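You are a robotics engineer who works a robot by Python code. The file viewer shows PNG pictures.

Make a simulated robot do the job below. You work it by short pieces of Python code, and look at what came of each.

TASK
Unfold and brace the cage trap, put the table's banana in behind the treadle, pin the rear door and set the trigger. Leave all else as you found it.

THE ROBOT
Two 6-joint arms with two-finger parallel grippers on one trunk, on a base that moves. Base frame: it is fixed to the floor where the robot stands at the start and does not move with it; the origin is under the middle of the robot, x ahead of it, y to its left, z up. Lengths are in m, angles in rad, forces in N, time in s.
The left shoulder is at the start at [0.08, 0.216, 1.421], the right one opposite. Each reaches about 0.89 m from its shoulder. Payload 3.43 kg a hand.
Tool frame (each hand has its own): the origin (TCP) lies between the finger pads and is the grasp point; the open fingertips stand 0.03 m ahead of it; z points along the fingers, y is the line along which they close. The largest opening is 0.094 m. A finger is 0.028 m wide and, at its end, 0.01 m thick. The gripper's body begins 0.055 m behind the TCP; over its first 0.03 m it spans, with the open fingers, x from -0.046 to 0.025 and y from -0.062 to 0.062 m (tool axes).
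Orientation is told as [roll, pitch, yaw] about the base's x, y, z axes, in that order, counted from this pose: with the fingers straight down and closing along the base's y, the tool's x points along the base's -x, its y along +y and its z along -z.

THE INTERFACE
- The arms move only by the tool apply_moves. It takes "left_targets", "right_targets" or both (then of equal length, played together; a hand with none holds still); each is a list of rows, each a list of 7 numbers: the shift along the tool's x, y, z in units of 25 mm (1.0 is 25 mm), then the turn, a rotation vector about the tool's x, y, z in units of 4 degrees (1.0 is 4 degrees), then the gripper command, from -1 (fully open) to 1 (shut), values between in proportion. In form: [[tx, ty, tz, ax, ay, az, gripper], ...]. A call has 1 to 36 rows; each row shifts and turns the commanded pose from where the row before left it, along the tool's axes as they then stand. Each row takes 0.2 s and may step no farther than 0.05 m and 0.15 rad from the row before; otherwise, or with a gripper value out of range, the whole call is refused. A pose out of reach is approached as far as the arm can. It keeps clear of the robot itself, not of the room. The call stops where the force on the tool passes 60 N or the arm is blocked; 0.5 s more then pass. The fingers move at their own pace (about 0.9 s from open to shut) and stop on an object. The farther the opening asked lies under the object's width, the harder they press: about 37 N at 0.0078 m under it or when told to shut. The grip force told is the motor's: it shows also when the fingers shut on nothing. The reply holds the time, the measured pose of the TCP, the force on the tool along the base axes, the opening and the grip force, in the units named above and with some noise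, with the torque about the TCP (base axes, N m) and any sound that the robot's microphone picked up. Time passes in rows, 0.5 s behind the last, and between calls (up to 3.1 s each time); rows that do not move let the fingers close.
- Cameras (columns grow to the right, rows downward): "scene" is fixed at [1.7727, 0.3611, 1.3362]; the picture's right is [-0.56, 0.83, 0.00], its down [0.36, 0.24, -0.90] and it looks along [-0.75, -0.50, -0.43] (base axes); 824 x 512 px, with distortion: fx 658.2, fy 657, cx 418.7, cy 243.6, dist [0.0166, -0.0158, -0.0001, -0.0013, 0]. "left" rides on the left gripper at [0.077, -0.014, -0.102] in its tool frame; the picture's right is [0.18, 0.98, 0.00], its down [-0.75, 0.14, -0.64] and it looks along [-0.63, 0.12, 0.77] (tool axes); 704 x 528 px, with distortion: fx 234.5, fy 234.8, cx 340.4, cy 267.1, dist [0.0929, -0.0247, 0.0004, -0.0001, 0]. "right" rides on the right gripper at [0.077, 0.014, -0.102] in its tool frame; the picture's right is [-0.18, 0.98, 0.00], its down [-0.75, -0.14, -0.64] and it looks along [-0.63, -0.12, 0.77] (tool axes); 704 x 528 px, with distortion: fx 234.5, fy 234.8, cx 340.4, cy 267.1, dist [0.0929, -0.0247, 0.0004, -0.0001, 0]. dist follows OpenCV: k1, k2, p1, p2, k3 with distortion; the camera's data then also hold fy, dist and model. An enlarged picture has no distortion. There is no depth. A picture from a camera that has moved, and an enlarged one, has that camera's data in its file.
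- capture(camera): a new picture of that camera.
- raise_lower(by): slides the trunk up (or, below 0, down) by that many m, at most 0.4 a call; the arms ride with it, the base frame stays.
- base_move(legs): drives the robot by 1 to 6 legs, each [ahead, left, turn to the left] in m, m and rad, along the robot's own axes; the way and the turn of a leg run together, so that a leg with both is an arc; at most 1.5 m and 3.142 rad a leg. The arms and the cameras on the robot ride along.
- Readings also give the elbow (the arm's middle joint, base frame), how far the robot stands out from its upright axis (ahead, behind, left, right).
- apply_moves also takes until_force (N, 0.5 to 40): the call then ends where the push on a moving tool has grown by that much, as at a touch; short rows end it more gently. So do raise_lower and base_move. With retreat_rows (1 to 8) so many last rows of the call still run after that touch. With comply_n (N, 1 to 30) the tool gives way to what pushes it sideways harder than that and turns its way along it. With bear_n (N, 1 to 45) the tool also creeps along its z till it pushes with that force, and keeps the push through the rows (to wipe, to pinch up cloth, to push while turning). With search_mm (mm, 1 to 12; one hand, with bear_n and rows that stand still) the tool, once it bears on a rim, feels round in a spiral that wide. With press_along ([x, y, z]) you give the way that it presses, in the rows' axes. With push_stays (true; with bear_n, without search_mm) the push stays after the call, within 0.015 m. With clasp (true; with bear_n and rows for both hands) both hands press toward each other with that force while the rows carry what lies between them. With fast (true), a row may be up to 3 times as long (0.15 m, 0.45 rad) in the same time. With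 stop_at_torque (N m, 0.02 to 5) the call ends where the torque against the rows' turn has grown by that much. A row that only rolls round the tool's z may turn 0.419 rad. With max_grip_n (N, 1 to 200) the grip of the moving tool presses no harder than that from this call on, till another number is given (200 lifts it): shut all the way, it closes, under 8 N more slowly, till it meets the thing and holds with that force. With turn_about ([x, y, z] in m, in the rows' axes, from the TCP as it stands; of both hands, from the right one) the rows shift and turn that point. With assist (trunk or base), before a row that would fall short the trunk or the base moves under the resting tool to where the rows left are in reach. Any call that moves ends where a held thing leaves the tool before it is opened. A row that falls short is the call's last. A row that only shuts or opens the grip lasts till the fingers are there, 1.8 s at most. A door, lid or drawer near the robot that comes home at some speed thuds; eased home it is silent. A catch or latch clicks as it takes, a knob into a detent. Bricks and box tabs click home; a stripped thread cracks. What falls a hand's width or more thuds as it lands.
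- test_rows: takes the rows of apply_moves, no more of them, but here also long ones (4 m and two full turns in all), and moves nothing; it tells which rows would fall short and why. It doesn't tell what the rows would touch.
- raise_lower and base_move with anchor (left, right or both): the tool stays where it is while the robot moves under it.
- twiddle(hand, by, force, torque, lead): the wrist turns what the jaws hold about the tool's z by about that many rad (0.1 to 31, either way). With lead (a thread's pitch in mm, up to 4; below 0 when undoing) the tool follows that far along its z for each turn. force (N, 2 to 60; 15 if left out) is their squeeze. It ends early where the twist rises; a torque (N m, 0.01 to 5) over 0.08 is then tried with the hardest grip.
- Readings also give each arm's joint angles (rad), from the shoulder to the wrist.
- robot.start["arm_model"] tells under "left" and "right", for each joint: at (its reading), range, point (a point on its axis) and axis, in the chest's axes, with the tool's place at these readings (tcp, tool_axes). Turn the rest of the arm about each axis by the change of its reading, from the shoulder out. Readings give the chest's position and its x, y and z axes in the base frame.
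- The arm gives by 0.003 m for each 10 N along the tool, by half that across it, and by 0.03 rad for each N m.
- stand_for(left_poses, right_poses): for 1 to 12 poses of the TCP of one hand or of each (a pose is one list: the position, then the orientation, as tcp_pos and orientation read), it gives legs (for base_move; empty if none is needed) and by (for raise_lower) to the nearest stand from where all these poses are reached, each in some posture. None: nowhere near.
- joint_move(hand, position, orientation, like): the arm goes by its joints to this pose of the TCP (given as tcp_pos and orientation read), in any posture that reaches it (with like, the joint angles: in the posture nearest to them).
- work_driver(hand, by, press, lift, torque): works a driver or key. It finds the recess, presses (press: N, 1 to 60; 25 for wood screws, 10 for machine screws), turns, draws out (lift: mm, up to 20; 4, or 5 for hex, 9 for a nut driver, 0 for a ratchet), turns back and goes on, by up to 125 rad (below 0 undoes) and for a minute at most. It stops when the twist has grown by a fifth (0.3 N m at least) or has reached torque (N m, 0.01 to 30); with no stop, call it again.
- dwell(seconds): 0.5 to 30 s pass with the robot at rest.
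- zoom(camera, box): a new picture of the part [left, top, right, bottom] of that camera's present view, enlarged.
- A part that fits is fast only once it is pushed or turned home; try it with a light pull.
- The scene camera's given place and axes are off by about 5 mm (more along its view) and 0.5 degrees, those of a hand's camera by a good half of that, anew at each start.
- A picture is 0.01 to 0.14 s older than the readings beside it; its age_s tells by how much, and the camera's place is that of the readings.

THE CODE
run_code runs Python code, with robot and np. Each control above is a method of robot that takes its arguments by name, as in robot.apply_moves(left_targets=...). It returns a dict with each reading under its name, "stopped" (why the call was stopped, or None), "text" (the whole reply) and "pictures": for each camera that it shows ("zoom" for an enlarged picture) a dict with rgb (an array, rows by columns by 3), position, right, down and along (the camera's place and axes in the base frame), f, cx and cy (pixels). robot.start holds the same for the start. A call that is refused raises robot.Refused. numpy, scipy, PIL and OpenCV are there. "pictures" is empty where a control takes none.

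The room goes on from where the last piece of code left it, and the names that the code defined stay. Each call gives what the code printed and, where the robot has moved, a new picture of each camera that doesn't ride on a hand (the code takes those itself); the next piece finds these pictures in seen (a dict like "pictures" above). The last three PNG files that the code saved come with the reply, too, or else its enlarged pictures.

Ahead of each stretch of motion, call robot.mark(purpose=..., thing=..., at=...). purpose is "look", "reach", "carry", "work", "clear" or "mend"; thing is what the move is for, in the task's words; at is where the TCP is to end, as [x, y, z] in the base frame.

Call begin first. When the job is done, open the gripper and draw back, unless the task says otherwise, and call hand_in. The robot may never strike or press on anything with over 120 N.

Request:
begin()

```text
The code runs in /workdir/runs/start0.
clock: 0.0
left_tcp_pos: [0.526, 0.0752, 0.9783]
left_orientation: [-0.001, 0.001, -0.001]
left_wrist_force: [0.4, -0.1, -0.1]
left_ft_torque: [0.02, -0.01, 0.01]
left_opening: 0.094
left_gripper_force: 0.1
left_joint angles: [-0.305, 0.356, 0.0, 1.613, 0.0, -1.969, 0.305]
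left_elbow: [0.2343, 0.1637, 1.0975]
right_tcp_pos: [0.3336, -0.6621, 0.9345]
right_orientation: [-0.002, 0.0, 0.0]
right_wrist_force: [-0.1, 0.1, 0.5]
right_ft_torque: [0.01, 0.03, -0.01]
right_opening: 0.0942
right_gripper_force: 0.0
right_joint angles: [1.054, 0.464, 0.0, 1.307, 0.0, -1.772, -1.054]
right_elbow: [0.1757, -0.3867, 1.1127]
trunk travel left (down, up): [-0.753, 0.087]
robot x, y, heading: [-0.0009, -0.0028, 0.0]
stands out: [0.575, 0.332, 0.304, 0.725]
chest position: [0.0013, 0.0003, 1.4203]
chest axes: [[1.0, 0.0, -0.0002], [0.0, 1.0, 0.0001], [0.0002, -0.0001, 1.0]]
at 0 s; pictures: scene
```

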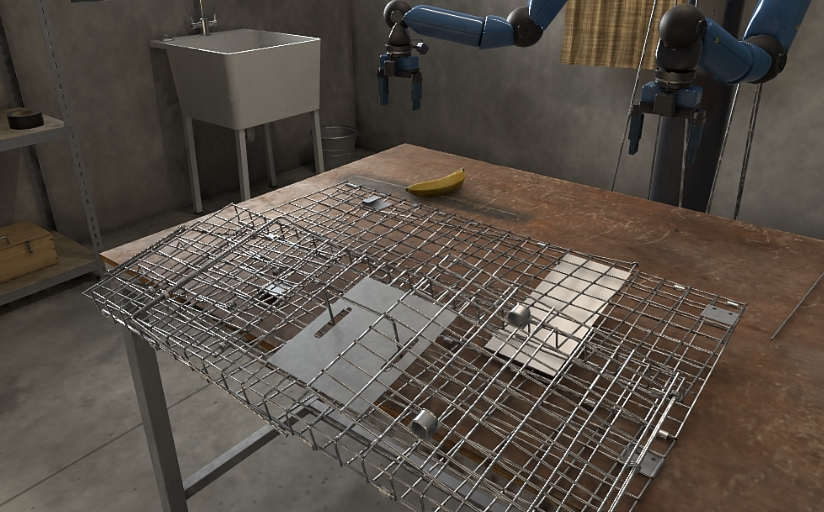

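```python
from PIL import Image
import cv2
print(robot.start.keys())
def save(p,name,s=1):
    im=Image.fromarray(p['rgb'])
    if s!=1: im=im.resize((int(im.width*s),int(im.height*s)),Image.LANCZOS)
    im.save(name)
L0=robot.capture(camera='left'); R0=robot.capture(camera='right'); S0=robot.capture(camera='scene')
print(L0['text'])
print(L0['pictures'].keys())
for k,v in L0['pictures']['left'].items():
    if k!='rgb': print(k,v)
save(L0['pictures']['left'],'l.png',2);save(R0['pictures']['right'],'r.png',2);save(S0['pictures']['scene'],'s.png',2)
print(robot.start['arm_model'])
```

```text
dict_keys(['stopped', 'text', 'clock', 'left_tcp_pos', 'left_orientation', 'left_wrist_force', 'left_ft_torque', 'left_opening', 'left_gripper_force', 'left_joint angles', 'left_elbow', 'right_tcp_pos', 'right_orientation', 'right_wrist_force', 'right_ft_torque', 'right_opening', 'right_gripper_force', 'right_joint angles', 'right_elbow', 'trunk travel left (down, up)', 'robot x, y, heading', 'stands out', 'chest position', 'chest axes', 'pictures', 'arm_model'])
taken
dict_keys(['left'])
position [0.4493 0.0609 1.0793]
right [-1.856e-01  9.826e-01 -8.000e-04]
down [0.7534 0.1428 0.6419]
along [ 0.6309  0.1185 -0.7668]
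f 234.5
cx 340.4
cy 267.1
fy 234.8
dist [ 0.0929 -0.0247  0.0004 -0.0001  0.    ]
model radial
age_s 0.096
{'left': {'at': [-0.30543, 0.35552, 0.0, 1.61286, 0.0, -1.96838, 0.30543], 'range': [[-1.8675, 1.8675], [-1.15192, 2.16421], [0.0, 0.0], [0.03491, 2.56563], [-2.86234, 2.86234], [-2.00713, 2.00713], [-3.00197, 3.00197]], 'point': [[0.0797, 0.2158, 0.1021], [0.0797, 0.2158, 0.0002], [0.1158, 0.2044, -0.1017], [0.2332, 0.1674, -0.3267], [0.3362, 0.1349, -0.3214], [0.5261, 0.0751, -0.2378], [0.5261, 0.0751, -0.3078]], 'axis': [[-0.0002, 0.0001, 1.0], [-0.3007, -0.9537, 0.0001], [0.0, 0.0, 0.0], [-0.3007, -0.9537, 0.0001], [-0.8793, 0.2772, -0.3874], [-0.3007, -0.9537, 0.0], [-0.0002, 0.0001, 1.0]], 'slides': [False, False, False, False, False, False, False], 'tcp': [0.5261, 0.0751, -0.4428], 'tool_axes': [[-1.0, 0.0, -0.0002], [0.0, 1.0, -0.0001], [0.0002, -0.0001, -1.0]]}, 'right': {'at': [1.05453, 0.46391, 0.0, 1.30673, 0.0, -1.77064, -1.05453], 'range': [[-1.8675, 1.8675], [-1.15192, 2.16421], [0.0, 0.0], [0.03491, 2.56563], [-2.86234, 2.86234], [-2.00713, 2.00713], [-3.00197, 3.00197]], 'point': [[0.0797, -0.2154, 0.1021], [0.0797, -0.2154, 0.0003], [0.1037, -0.2578, -0.097], [0.1762, -0.3853, -0.3073], [0.229, -0.4783, -0.3233], [0.3334, -0.6624, -0.2804], [0.3335, -0.6624, -0.3504]], 'axis': [[0.0002, -0.0001, -1.0], [-0.8697, -0.4937, -0.0001], [0.0, 0.0, 0.0], [-0.8697, -0.4937, -0.0001], [0.4838, -0.8523, 0.1988], [-0.8697, -0.4937, -0.0001], [0.0002, -0.0002, -1.0]], 'slides': [False, False, False, False, False, False, False], 'tcp': [0.3335, -0.6624, -0.4854], 'tool_axes': [[-1.0, 0.0, -0.0002], [0.0, 1.0, -0.0002], [0.0002, -0.0002, -1.0]]}}
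at 2 s; pictures: l.png, r.png, s.png
```

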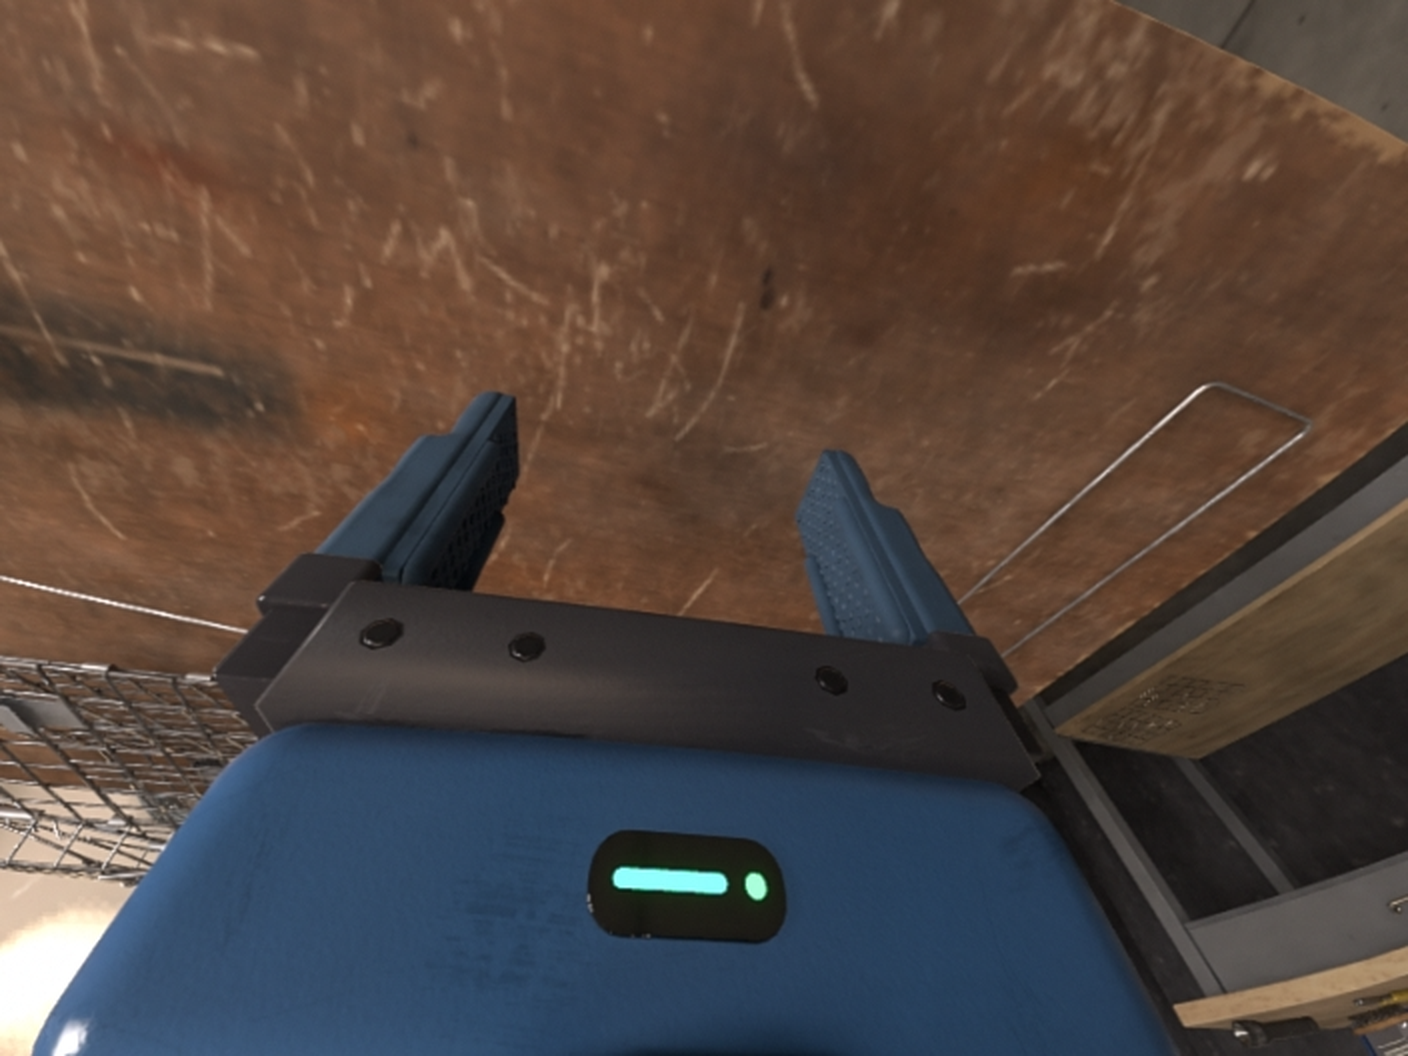

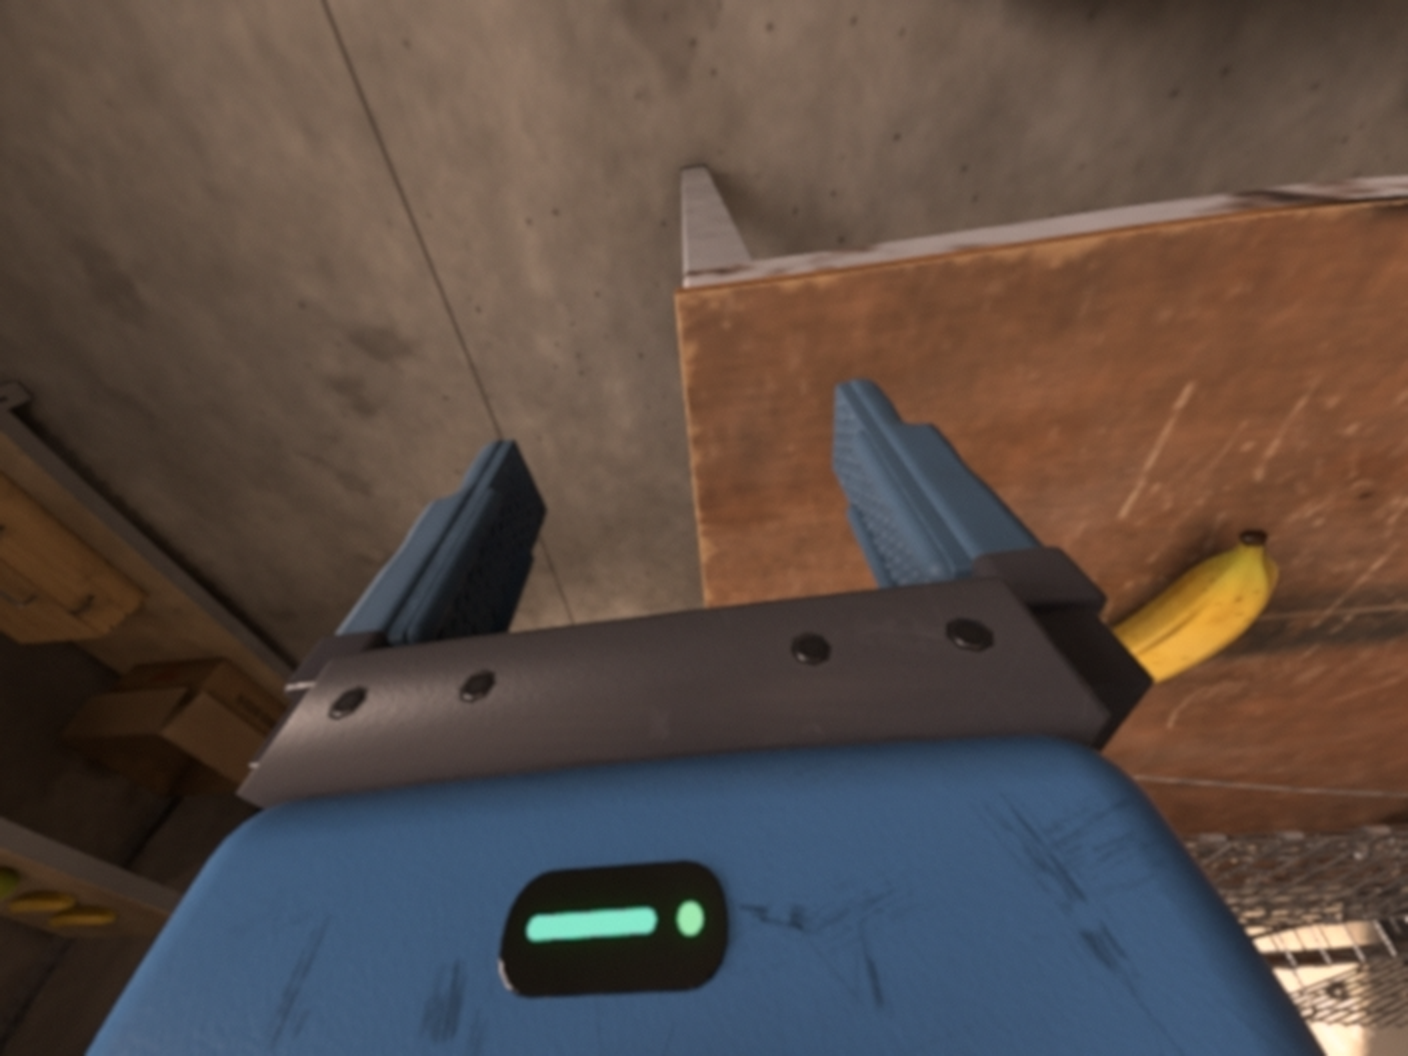

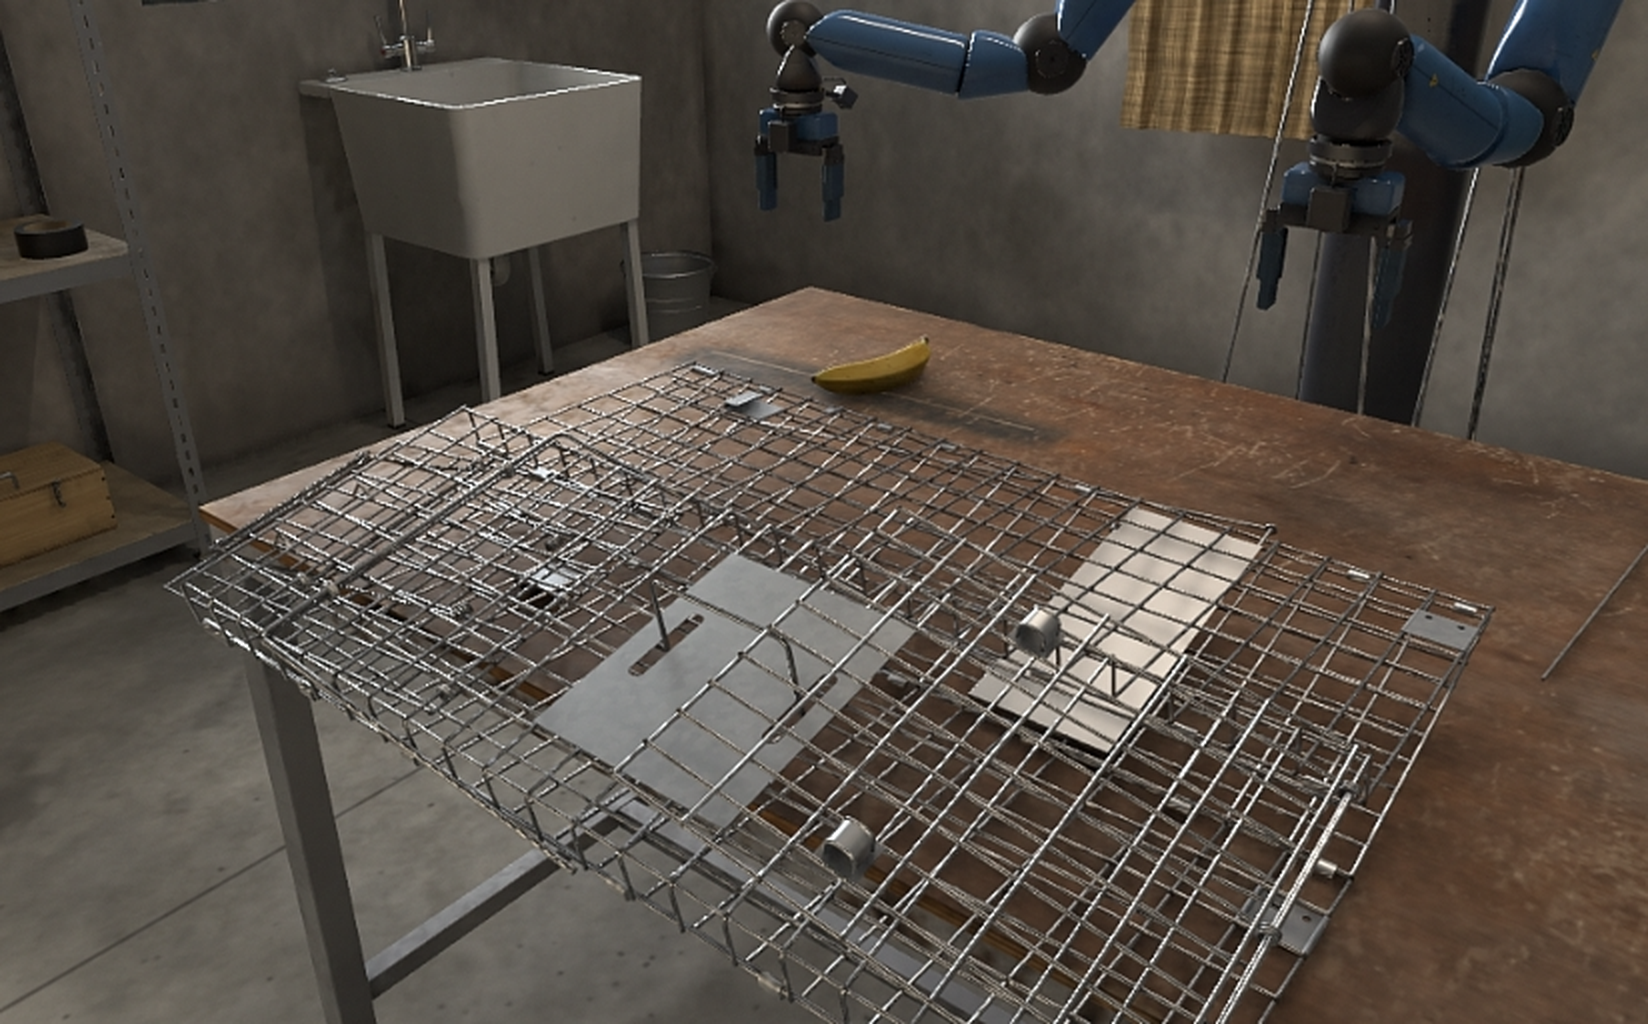

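```python
def zoom(cam,box,name,s=1):
    z=robot.zoom(camera=cam,box=box)['pictures']['zoom']
    save(z,name,s); return z
z1=zoom('scene',[70,170,330,350],'z1.png',1.6)
z2=zoom('scene',[250,230,510,430],'z2.png',1.6)
z3=zoom('scene',[470,240,770,440],'z3.png',1.6)
print(z1['rgb'].shape,{k:v for k,v in z1.items() if k!='rgb'})
```

```text
(511, 824, 3) {'position': array([1.7727, 0.3611, 1.3362]), 'right': array([-0.5573,  0.8303,  0.    ]), 'down': array([ 0.3602,  0.2417, -0.901 ]), 'along': array([-0.7481, -0.5021, -0.4338]), 'f': 1867.3, 'cx': 1029.5, 'cy': 208.8, 'age_s': 0.089}
at 5 s; pictures: z1.png, z2.png, z3.png
```

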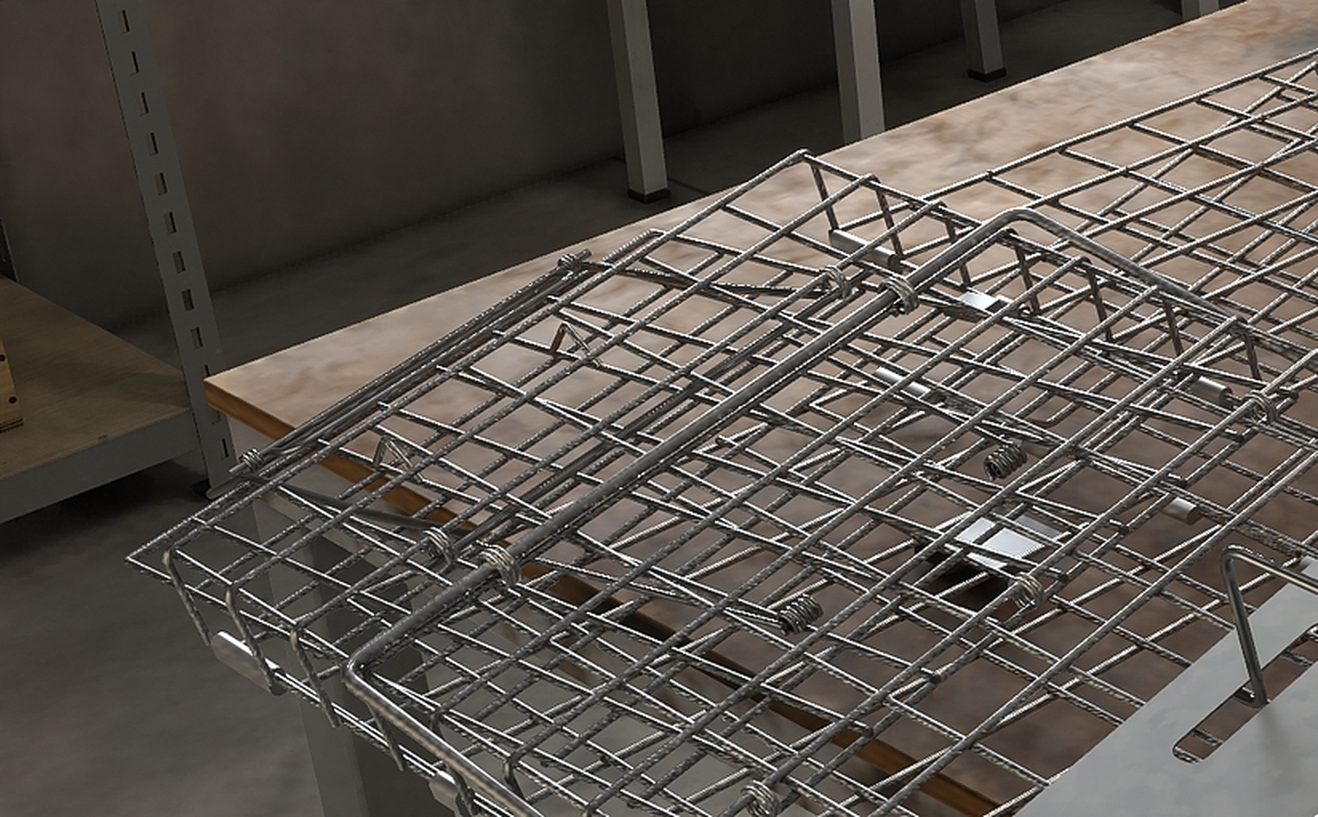

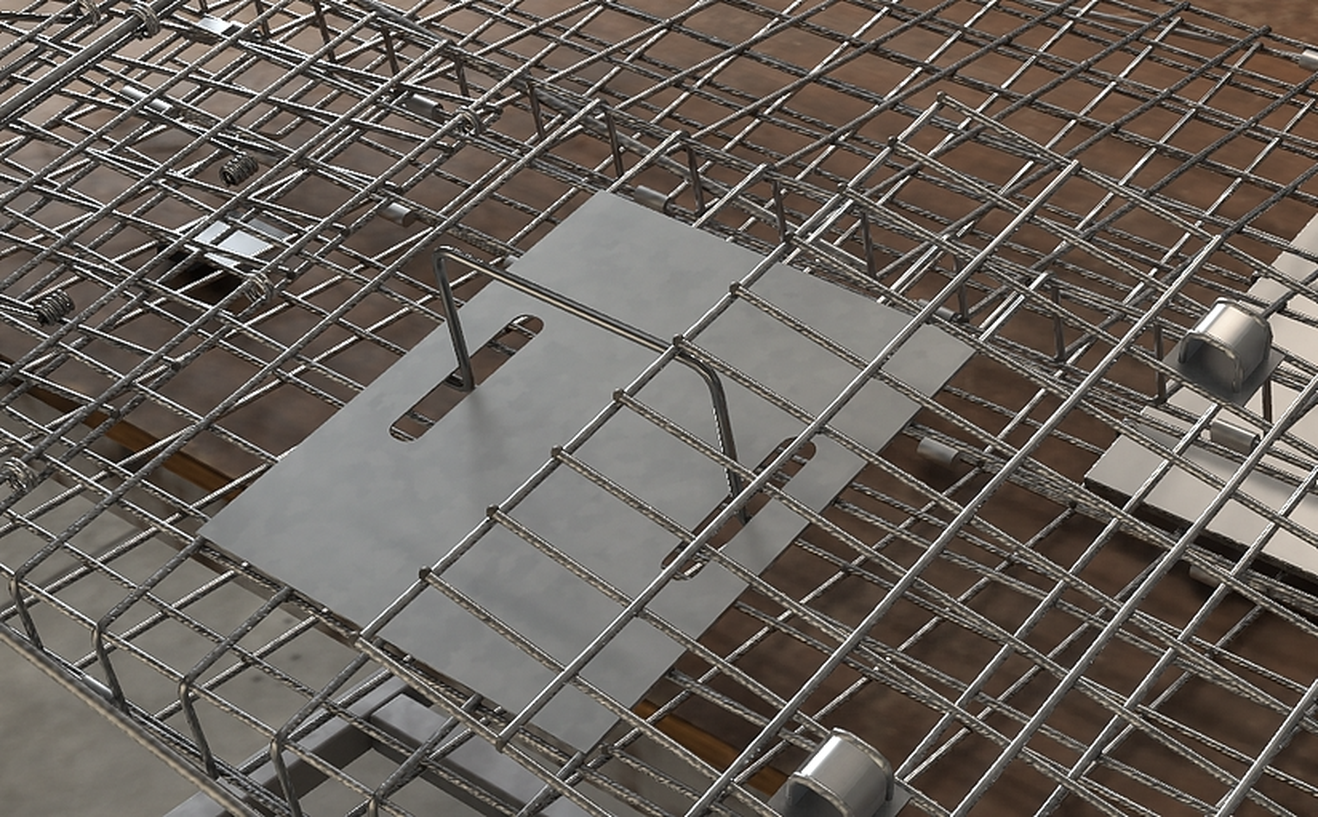

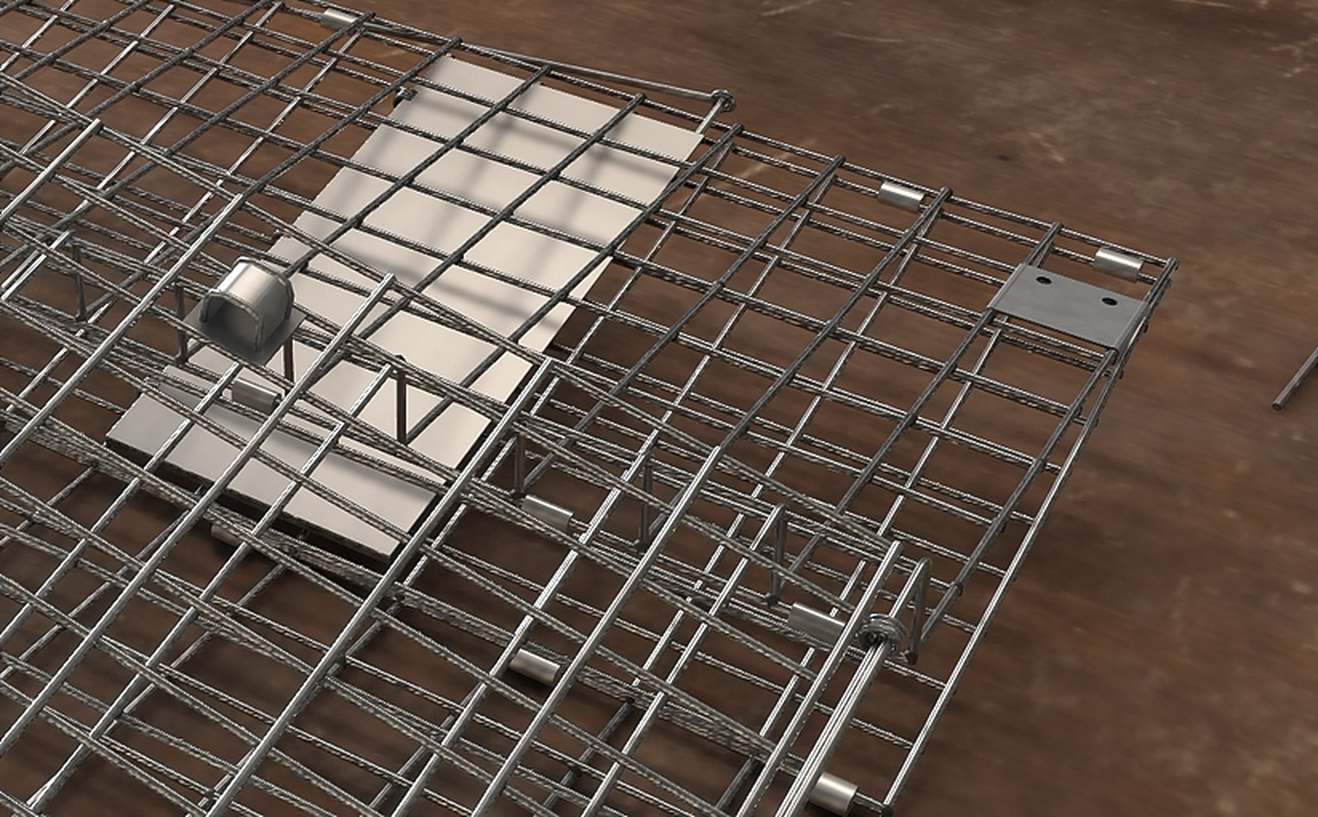

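```python
z1=zoom('scene',[320,160,460,247],'z1.png',1.6)
z2=zoom('scene',[590,370,740,512],'z2.png',1.6)
z3=zoom('scene',[330,380,560,512],'z3.png',1.6)
```

```text
at 8 s; pictures: z1.png, z2.png, z3.png
```

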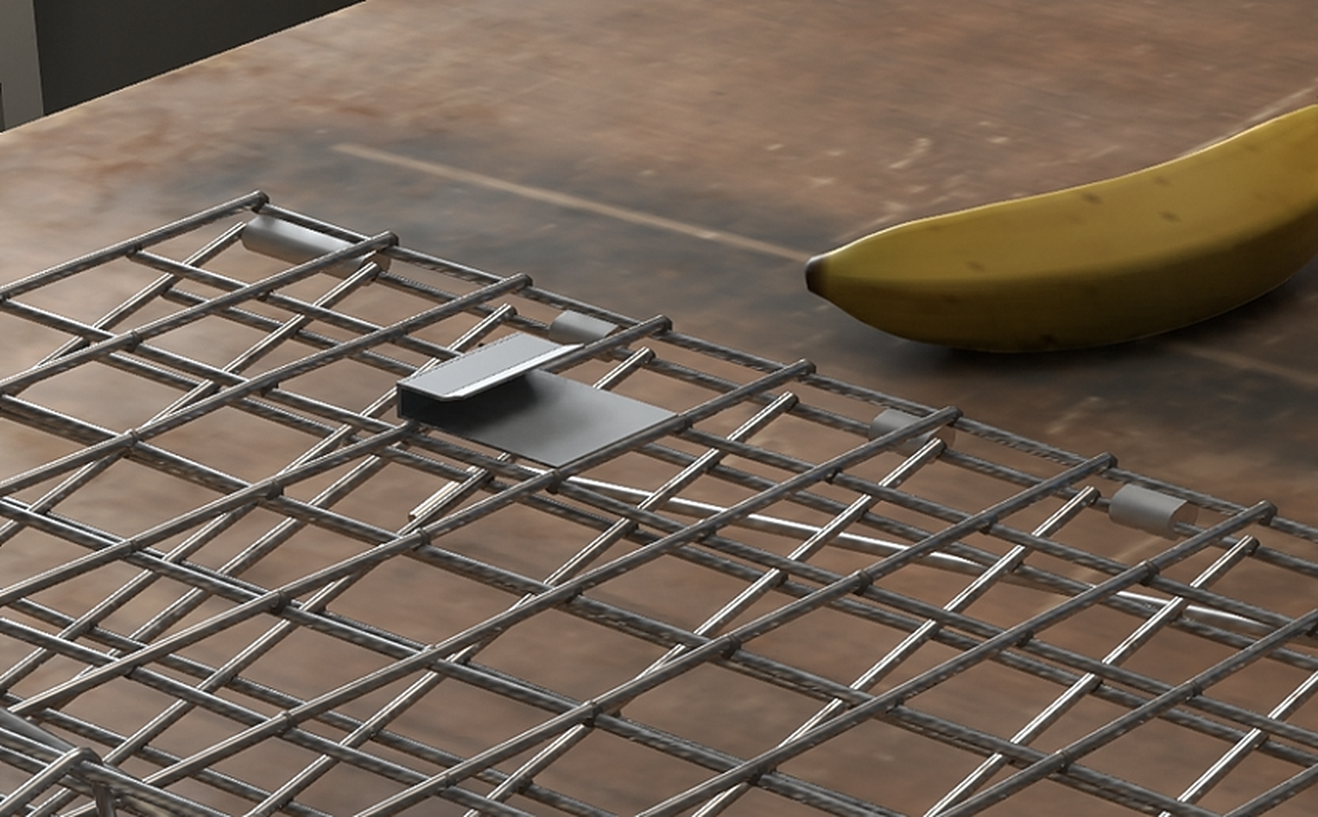

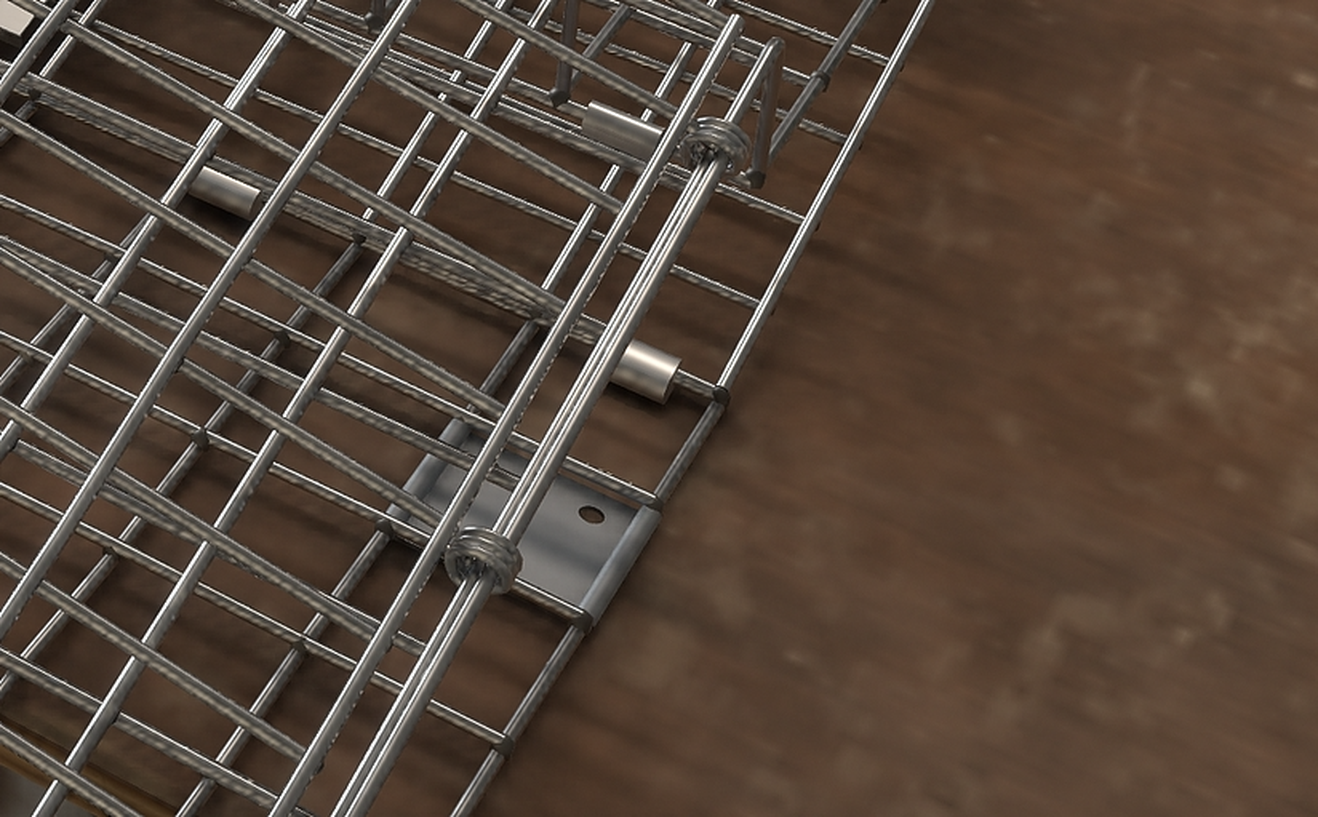

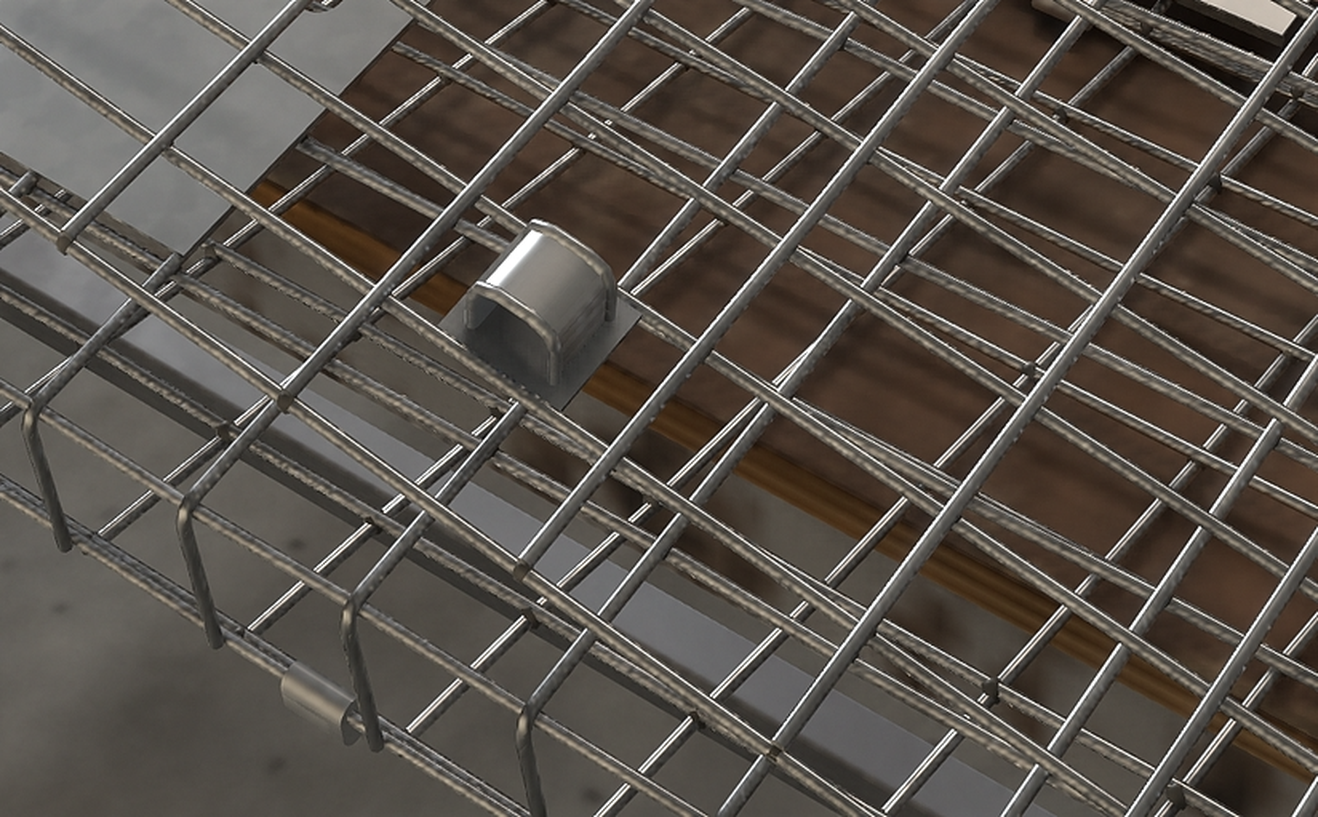

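```python
z1=zoom('scene',[170,195,310,282],'z1.png',1.6)
z2=zoom('scene',[75,250,215,337],'z2.png',1.6)
z3=zoom('scene',[200,250,340,337],'z3.png',1.6)
```

```text
at 9 s; pictures: z1.png, z2.png, z3.png
```

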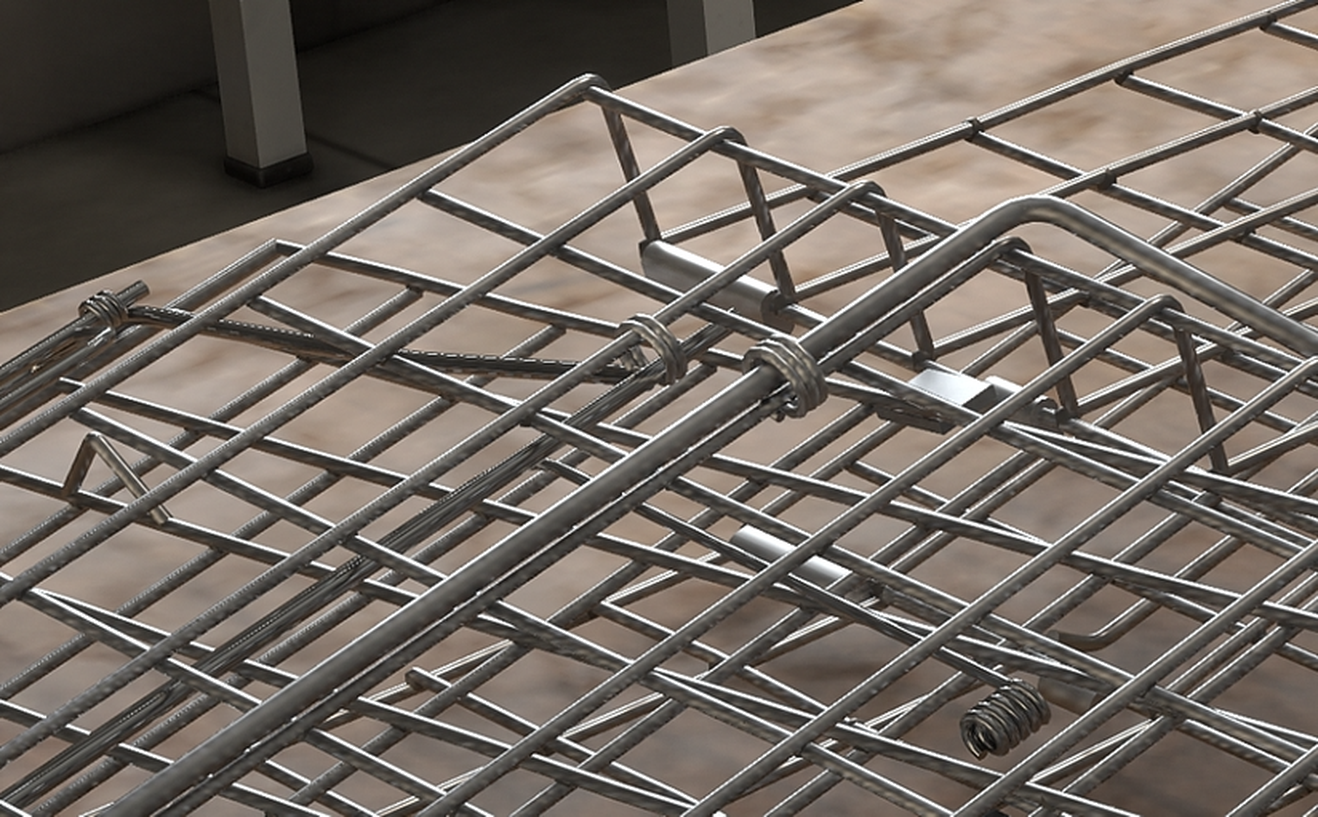

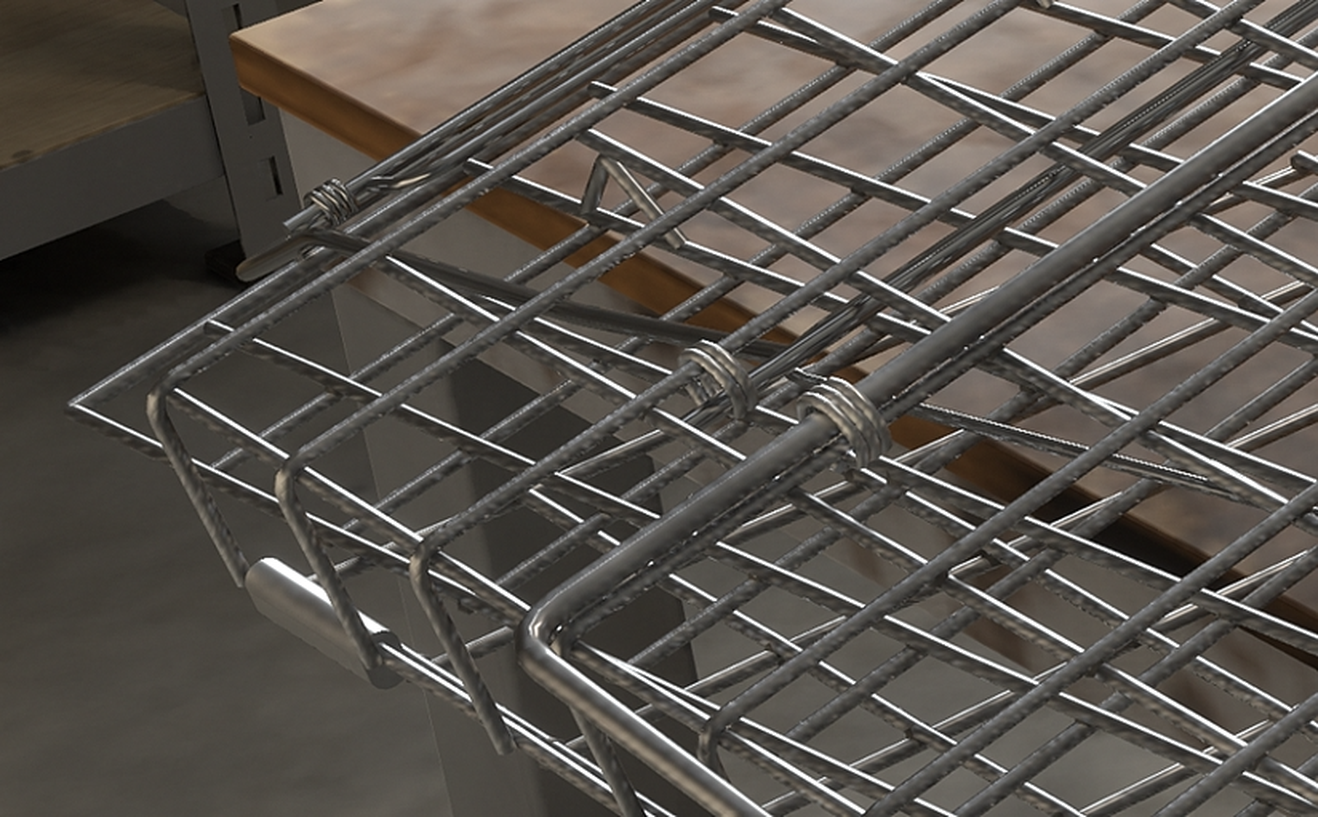

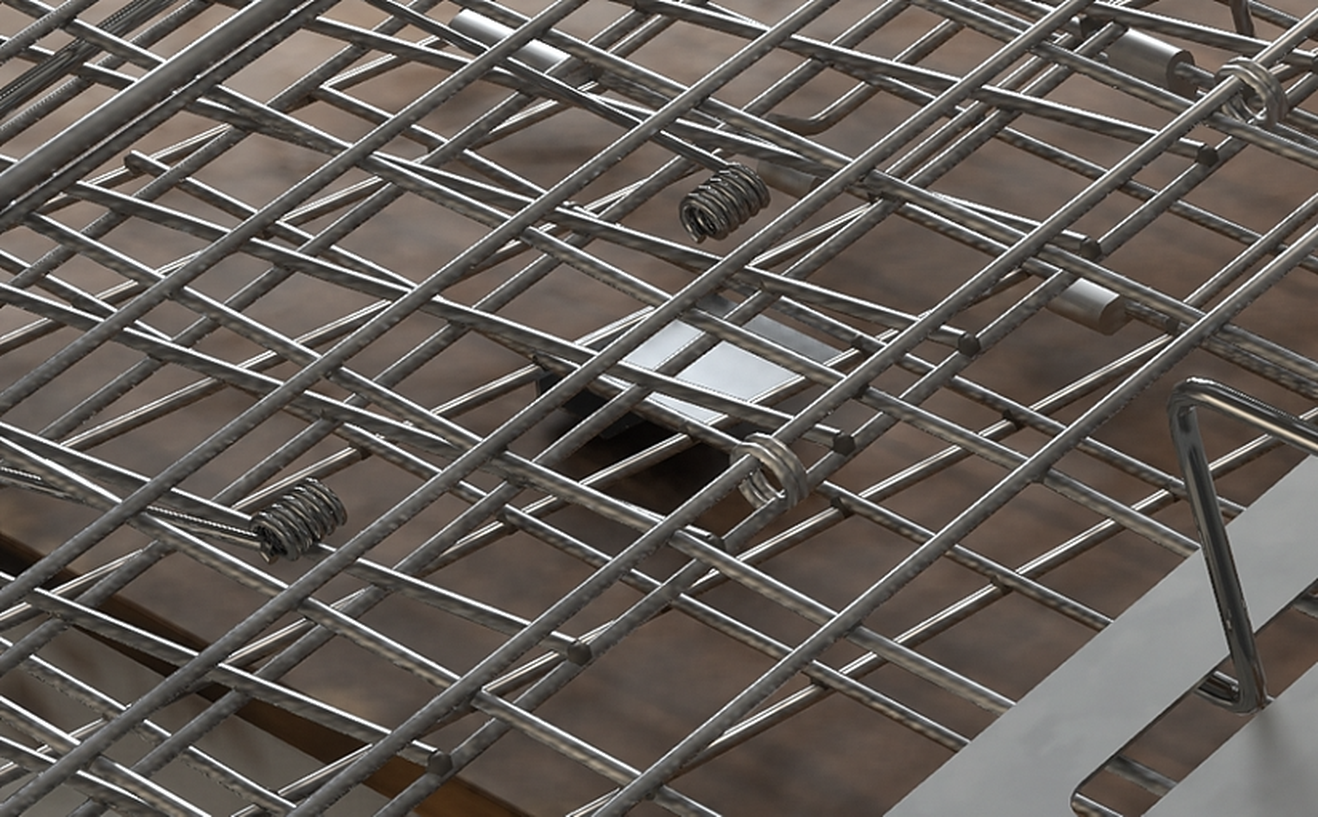

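```python
from scipy.spatial.transform import Rotation as Rot
np.set_printoptions(precision=4,suppress=True,linewidth=160)
def ray(p,u,v,s=1):
    u=(u+0.5)/s-0.5; v=(v+0.5)/s-0.5
    fx=p['f']; fy=p.get('fy',fx)
    if p.get('dist') is not None:
        K=np.array([[fx,0,p['cx']],[0,fy,p['cy']],[0,0,1.]])
        xy=cv2.undistortPointsIter(np.array([[[u,v]]],float),K,np.array(p['dist'],float),None,None,(3,100,1e-9))[0,0]
    else: xy=[(u-p['cx'])/fx,(v-p['cy'])/fy]
    d=np.array(p['right'])*xy[0]+np.array(p['down'])*xy[1]+np.array(p['along'])
    return np.array(p['position'],float),d/np.linalg.norm(d)
def onplane(p,u,v,val,ax=2,s=1):
    o,d=ray(p,u,v,s); return o+d*(val-o[ax])/d[ax]
def tri(*rays):
    A=np.zeros((3,3));b=np.zeros(3)
    for o,d in rays:
        M=np.eye(3)-np.outer(d,d);A+=M;b+=M@o
    X=np.linalg.solve(A,b)
    return X,[round(float(np.linalg.norm(np.cross(X-o,d))),4) for o,d in rays]
def proj(p,X,s=1):
    X=np.atleast_2d(np.array(X,float))-np.array(p['position'])
    c=np.stack([X@np.array(p['right']),X@np.array(p['down']),X@np.array(p['along'])],1)
    x=c[:,0]/c[:,2];y=c[:,1]/c[:,2]
    if p.get('dist') is not None:
        k1,k2,p1,p2,k3=p['dist'];r2=x*x+y*y;f=1+k1*r2+k2*r2**2+k3*r2**3
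        x,y=x*f+2*p1*x*y+p2*(r2+2*x*x),y*f+p1*(r2+2*y*y)+2*p2*x*y
    uv=np.stack([p['f']*x+p['cx'],p.get('fy',p['f'])*y+p['cy']],1)
    return (uv+0.5)*s-0.5
S=S0['pictures']['scene'];Lp=L0['pictures']['left'];Rp=R0['pictures']['right']
print('corner',tri(ray(S,812,287,2),ray(Rp,677,292,2)))
print('stem',tri(ray(S,925,339,2),ray(Rp,1254,537,2)))
print('scratch end',tri(ray(S,1035,431,2),ray(Lp,222,373,2)))
zA=zoom('scene',[700,230,824,360],'z1.png',1.6)
zB=zoom('scene',[380,130,520,217],'z2.png',1.6)
zC=zoom('left',[440,150,704,380],'z3.png',1.6)
```

```text
corner (array([ 0.312 , -0.6621,  0.79  ]), [0.0006, 0.0006])
stem (array([ 0.4921, -0.3731,  0.8225]), [0.0016, 0.0016])
scratch end (array([ 0.6096, -0.175 ,  0.7965]), [0.004, 0.004])
at 9 s; pictures: z1.png, z2.png, z3.png
```

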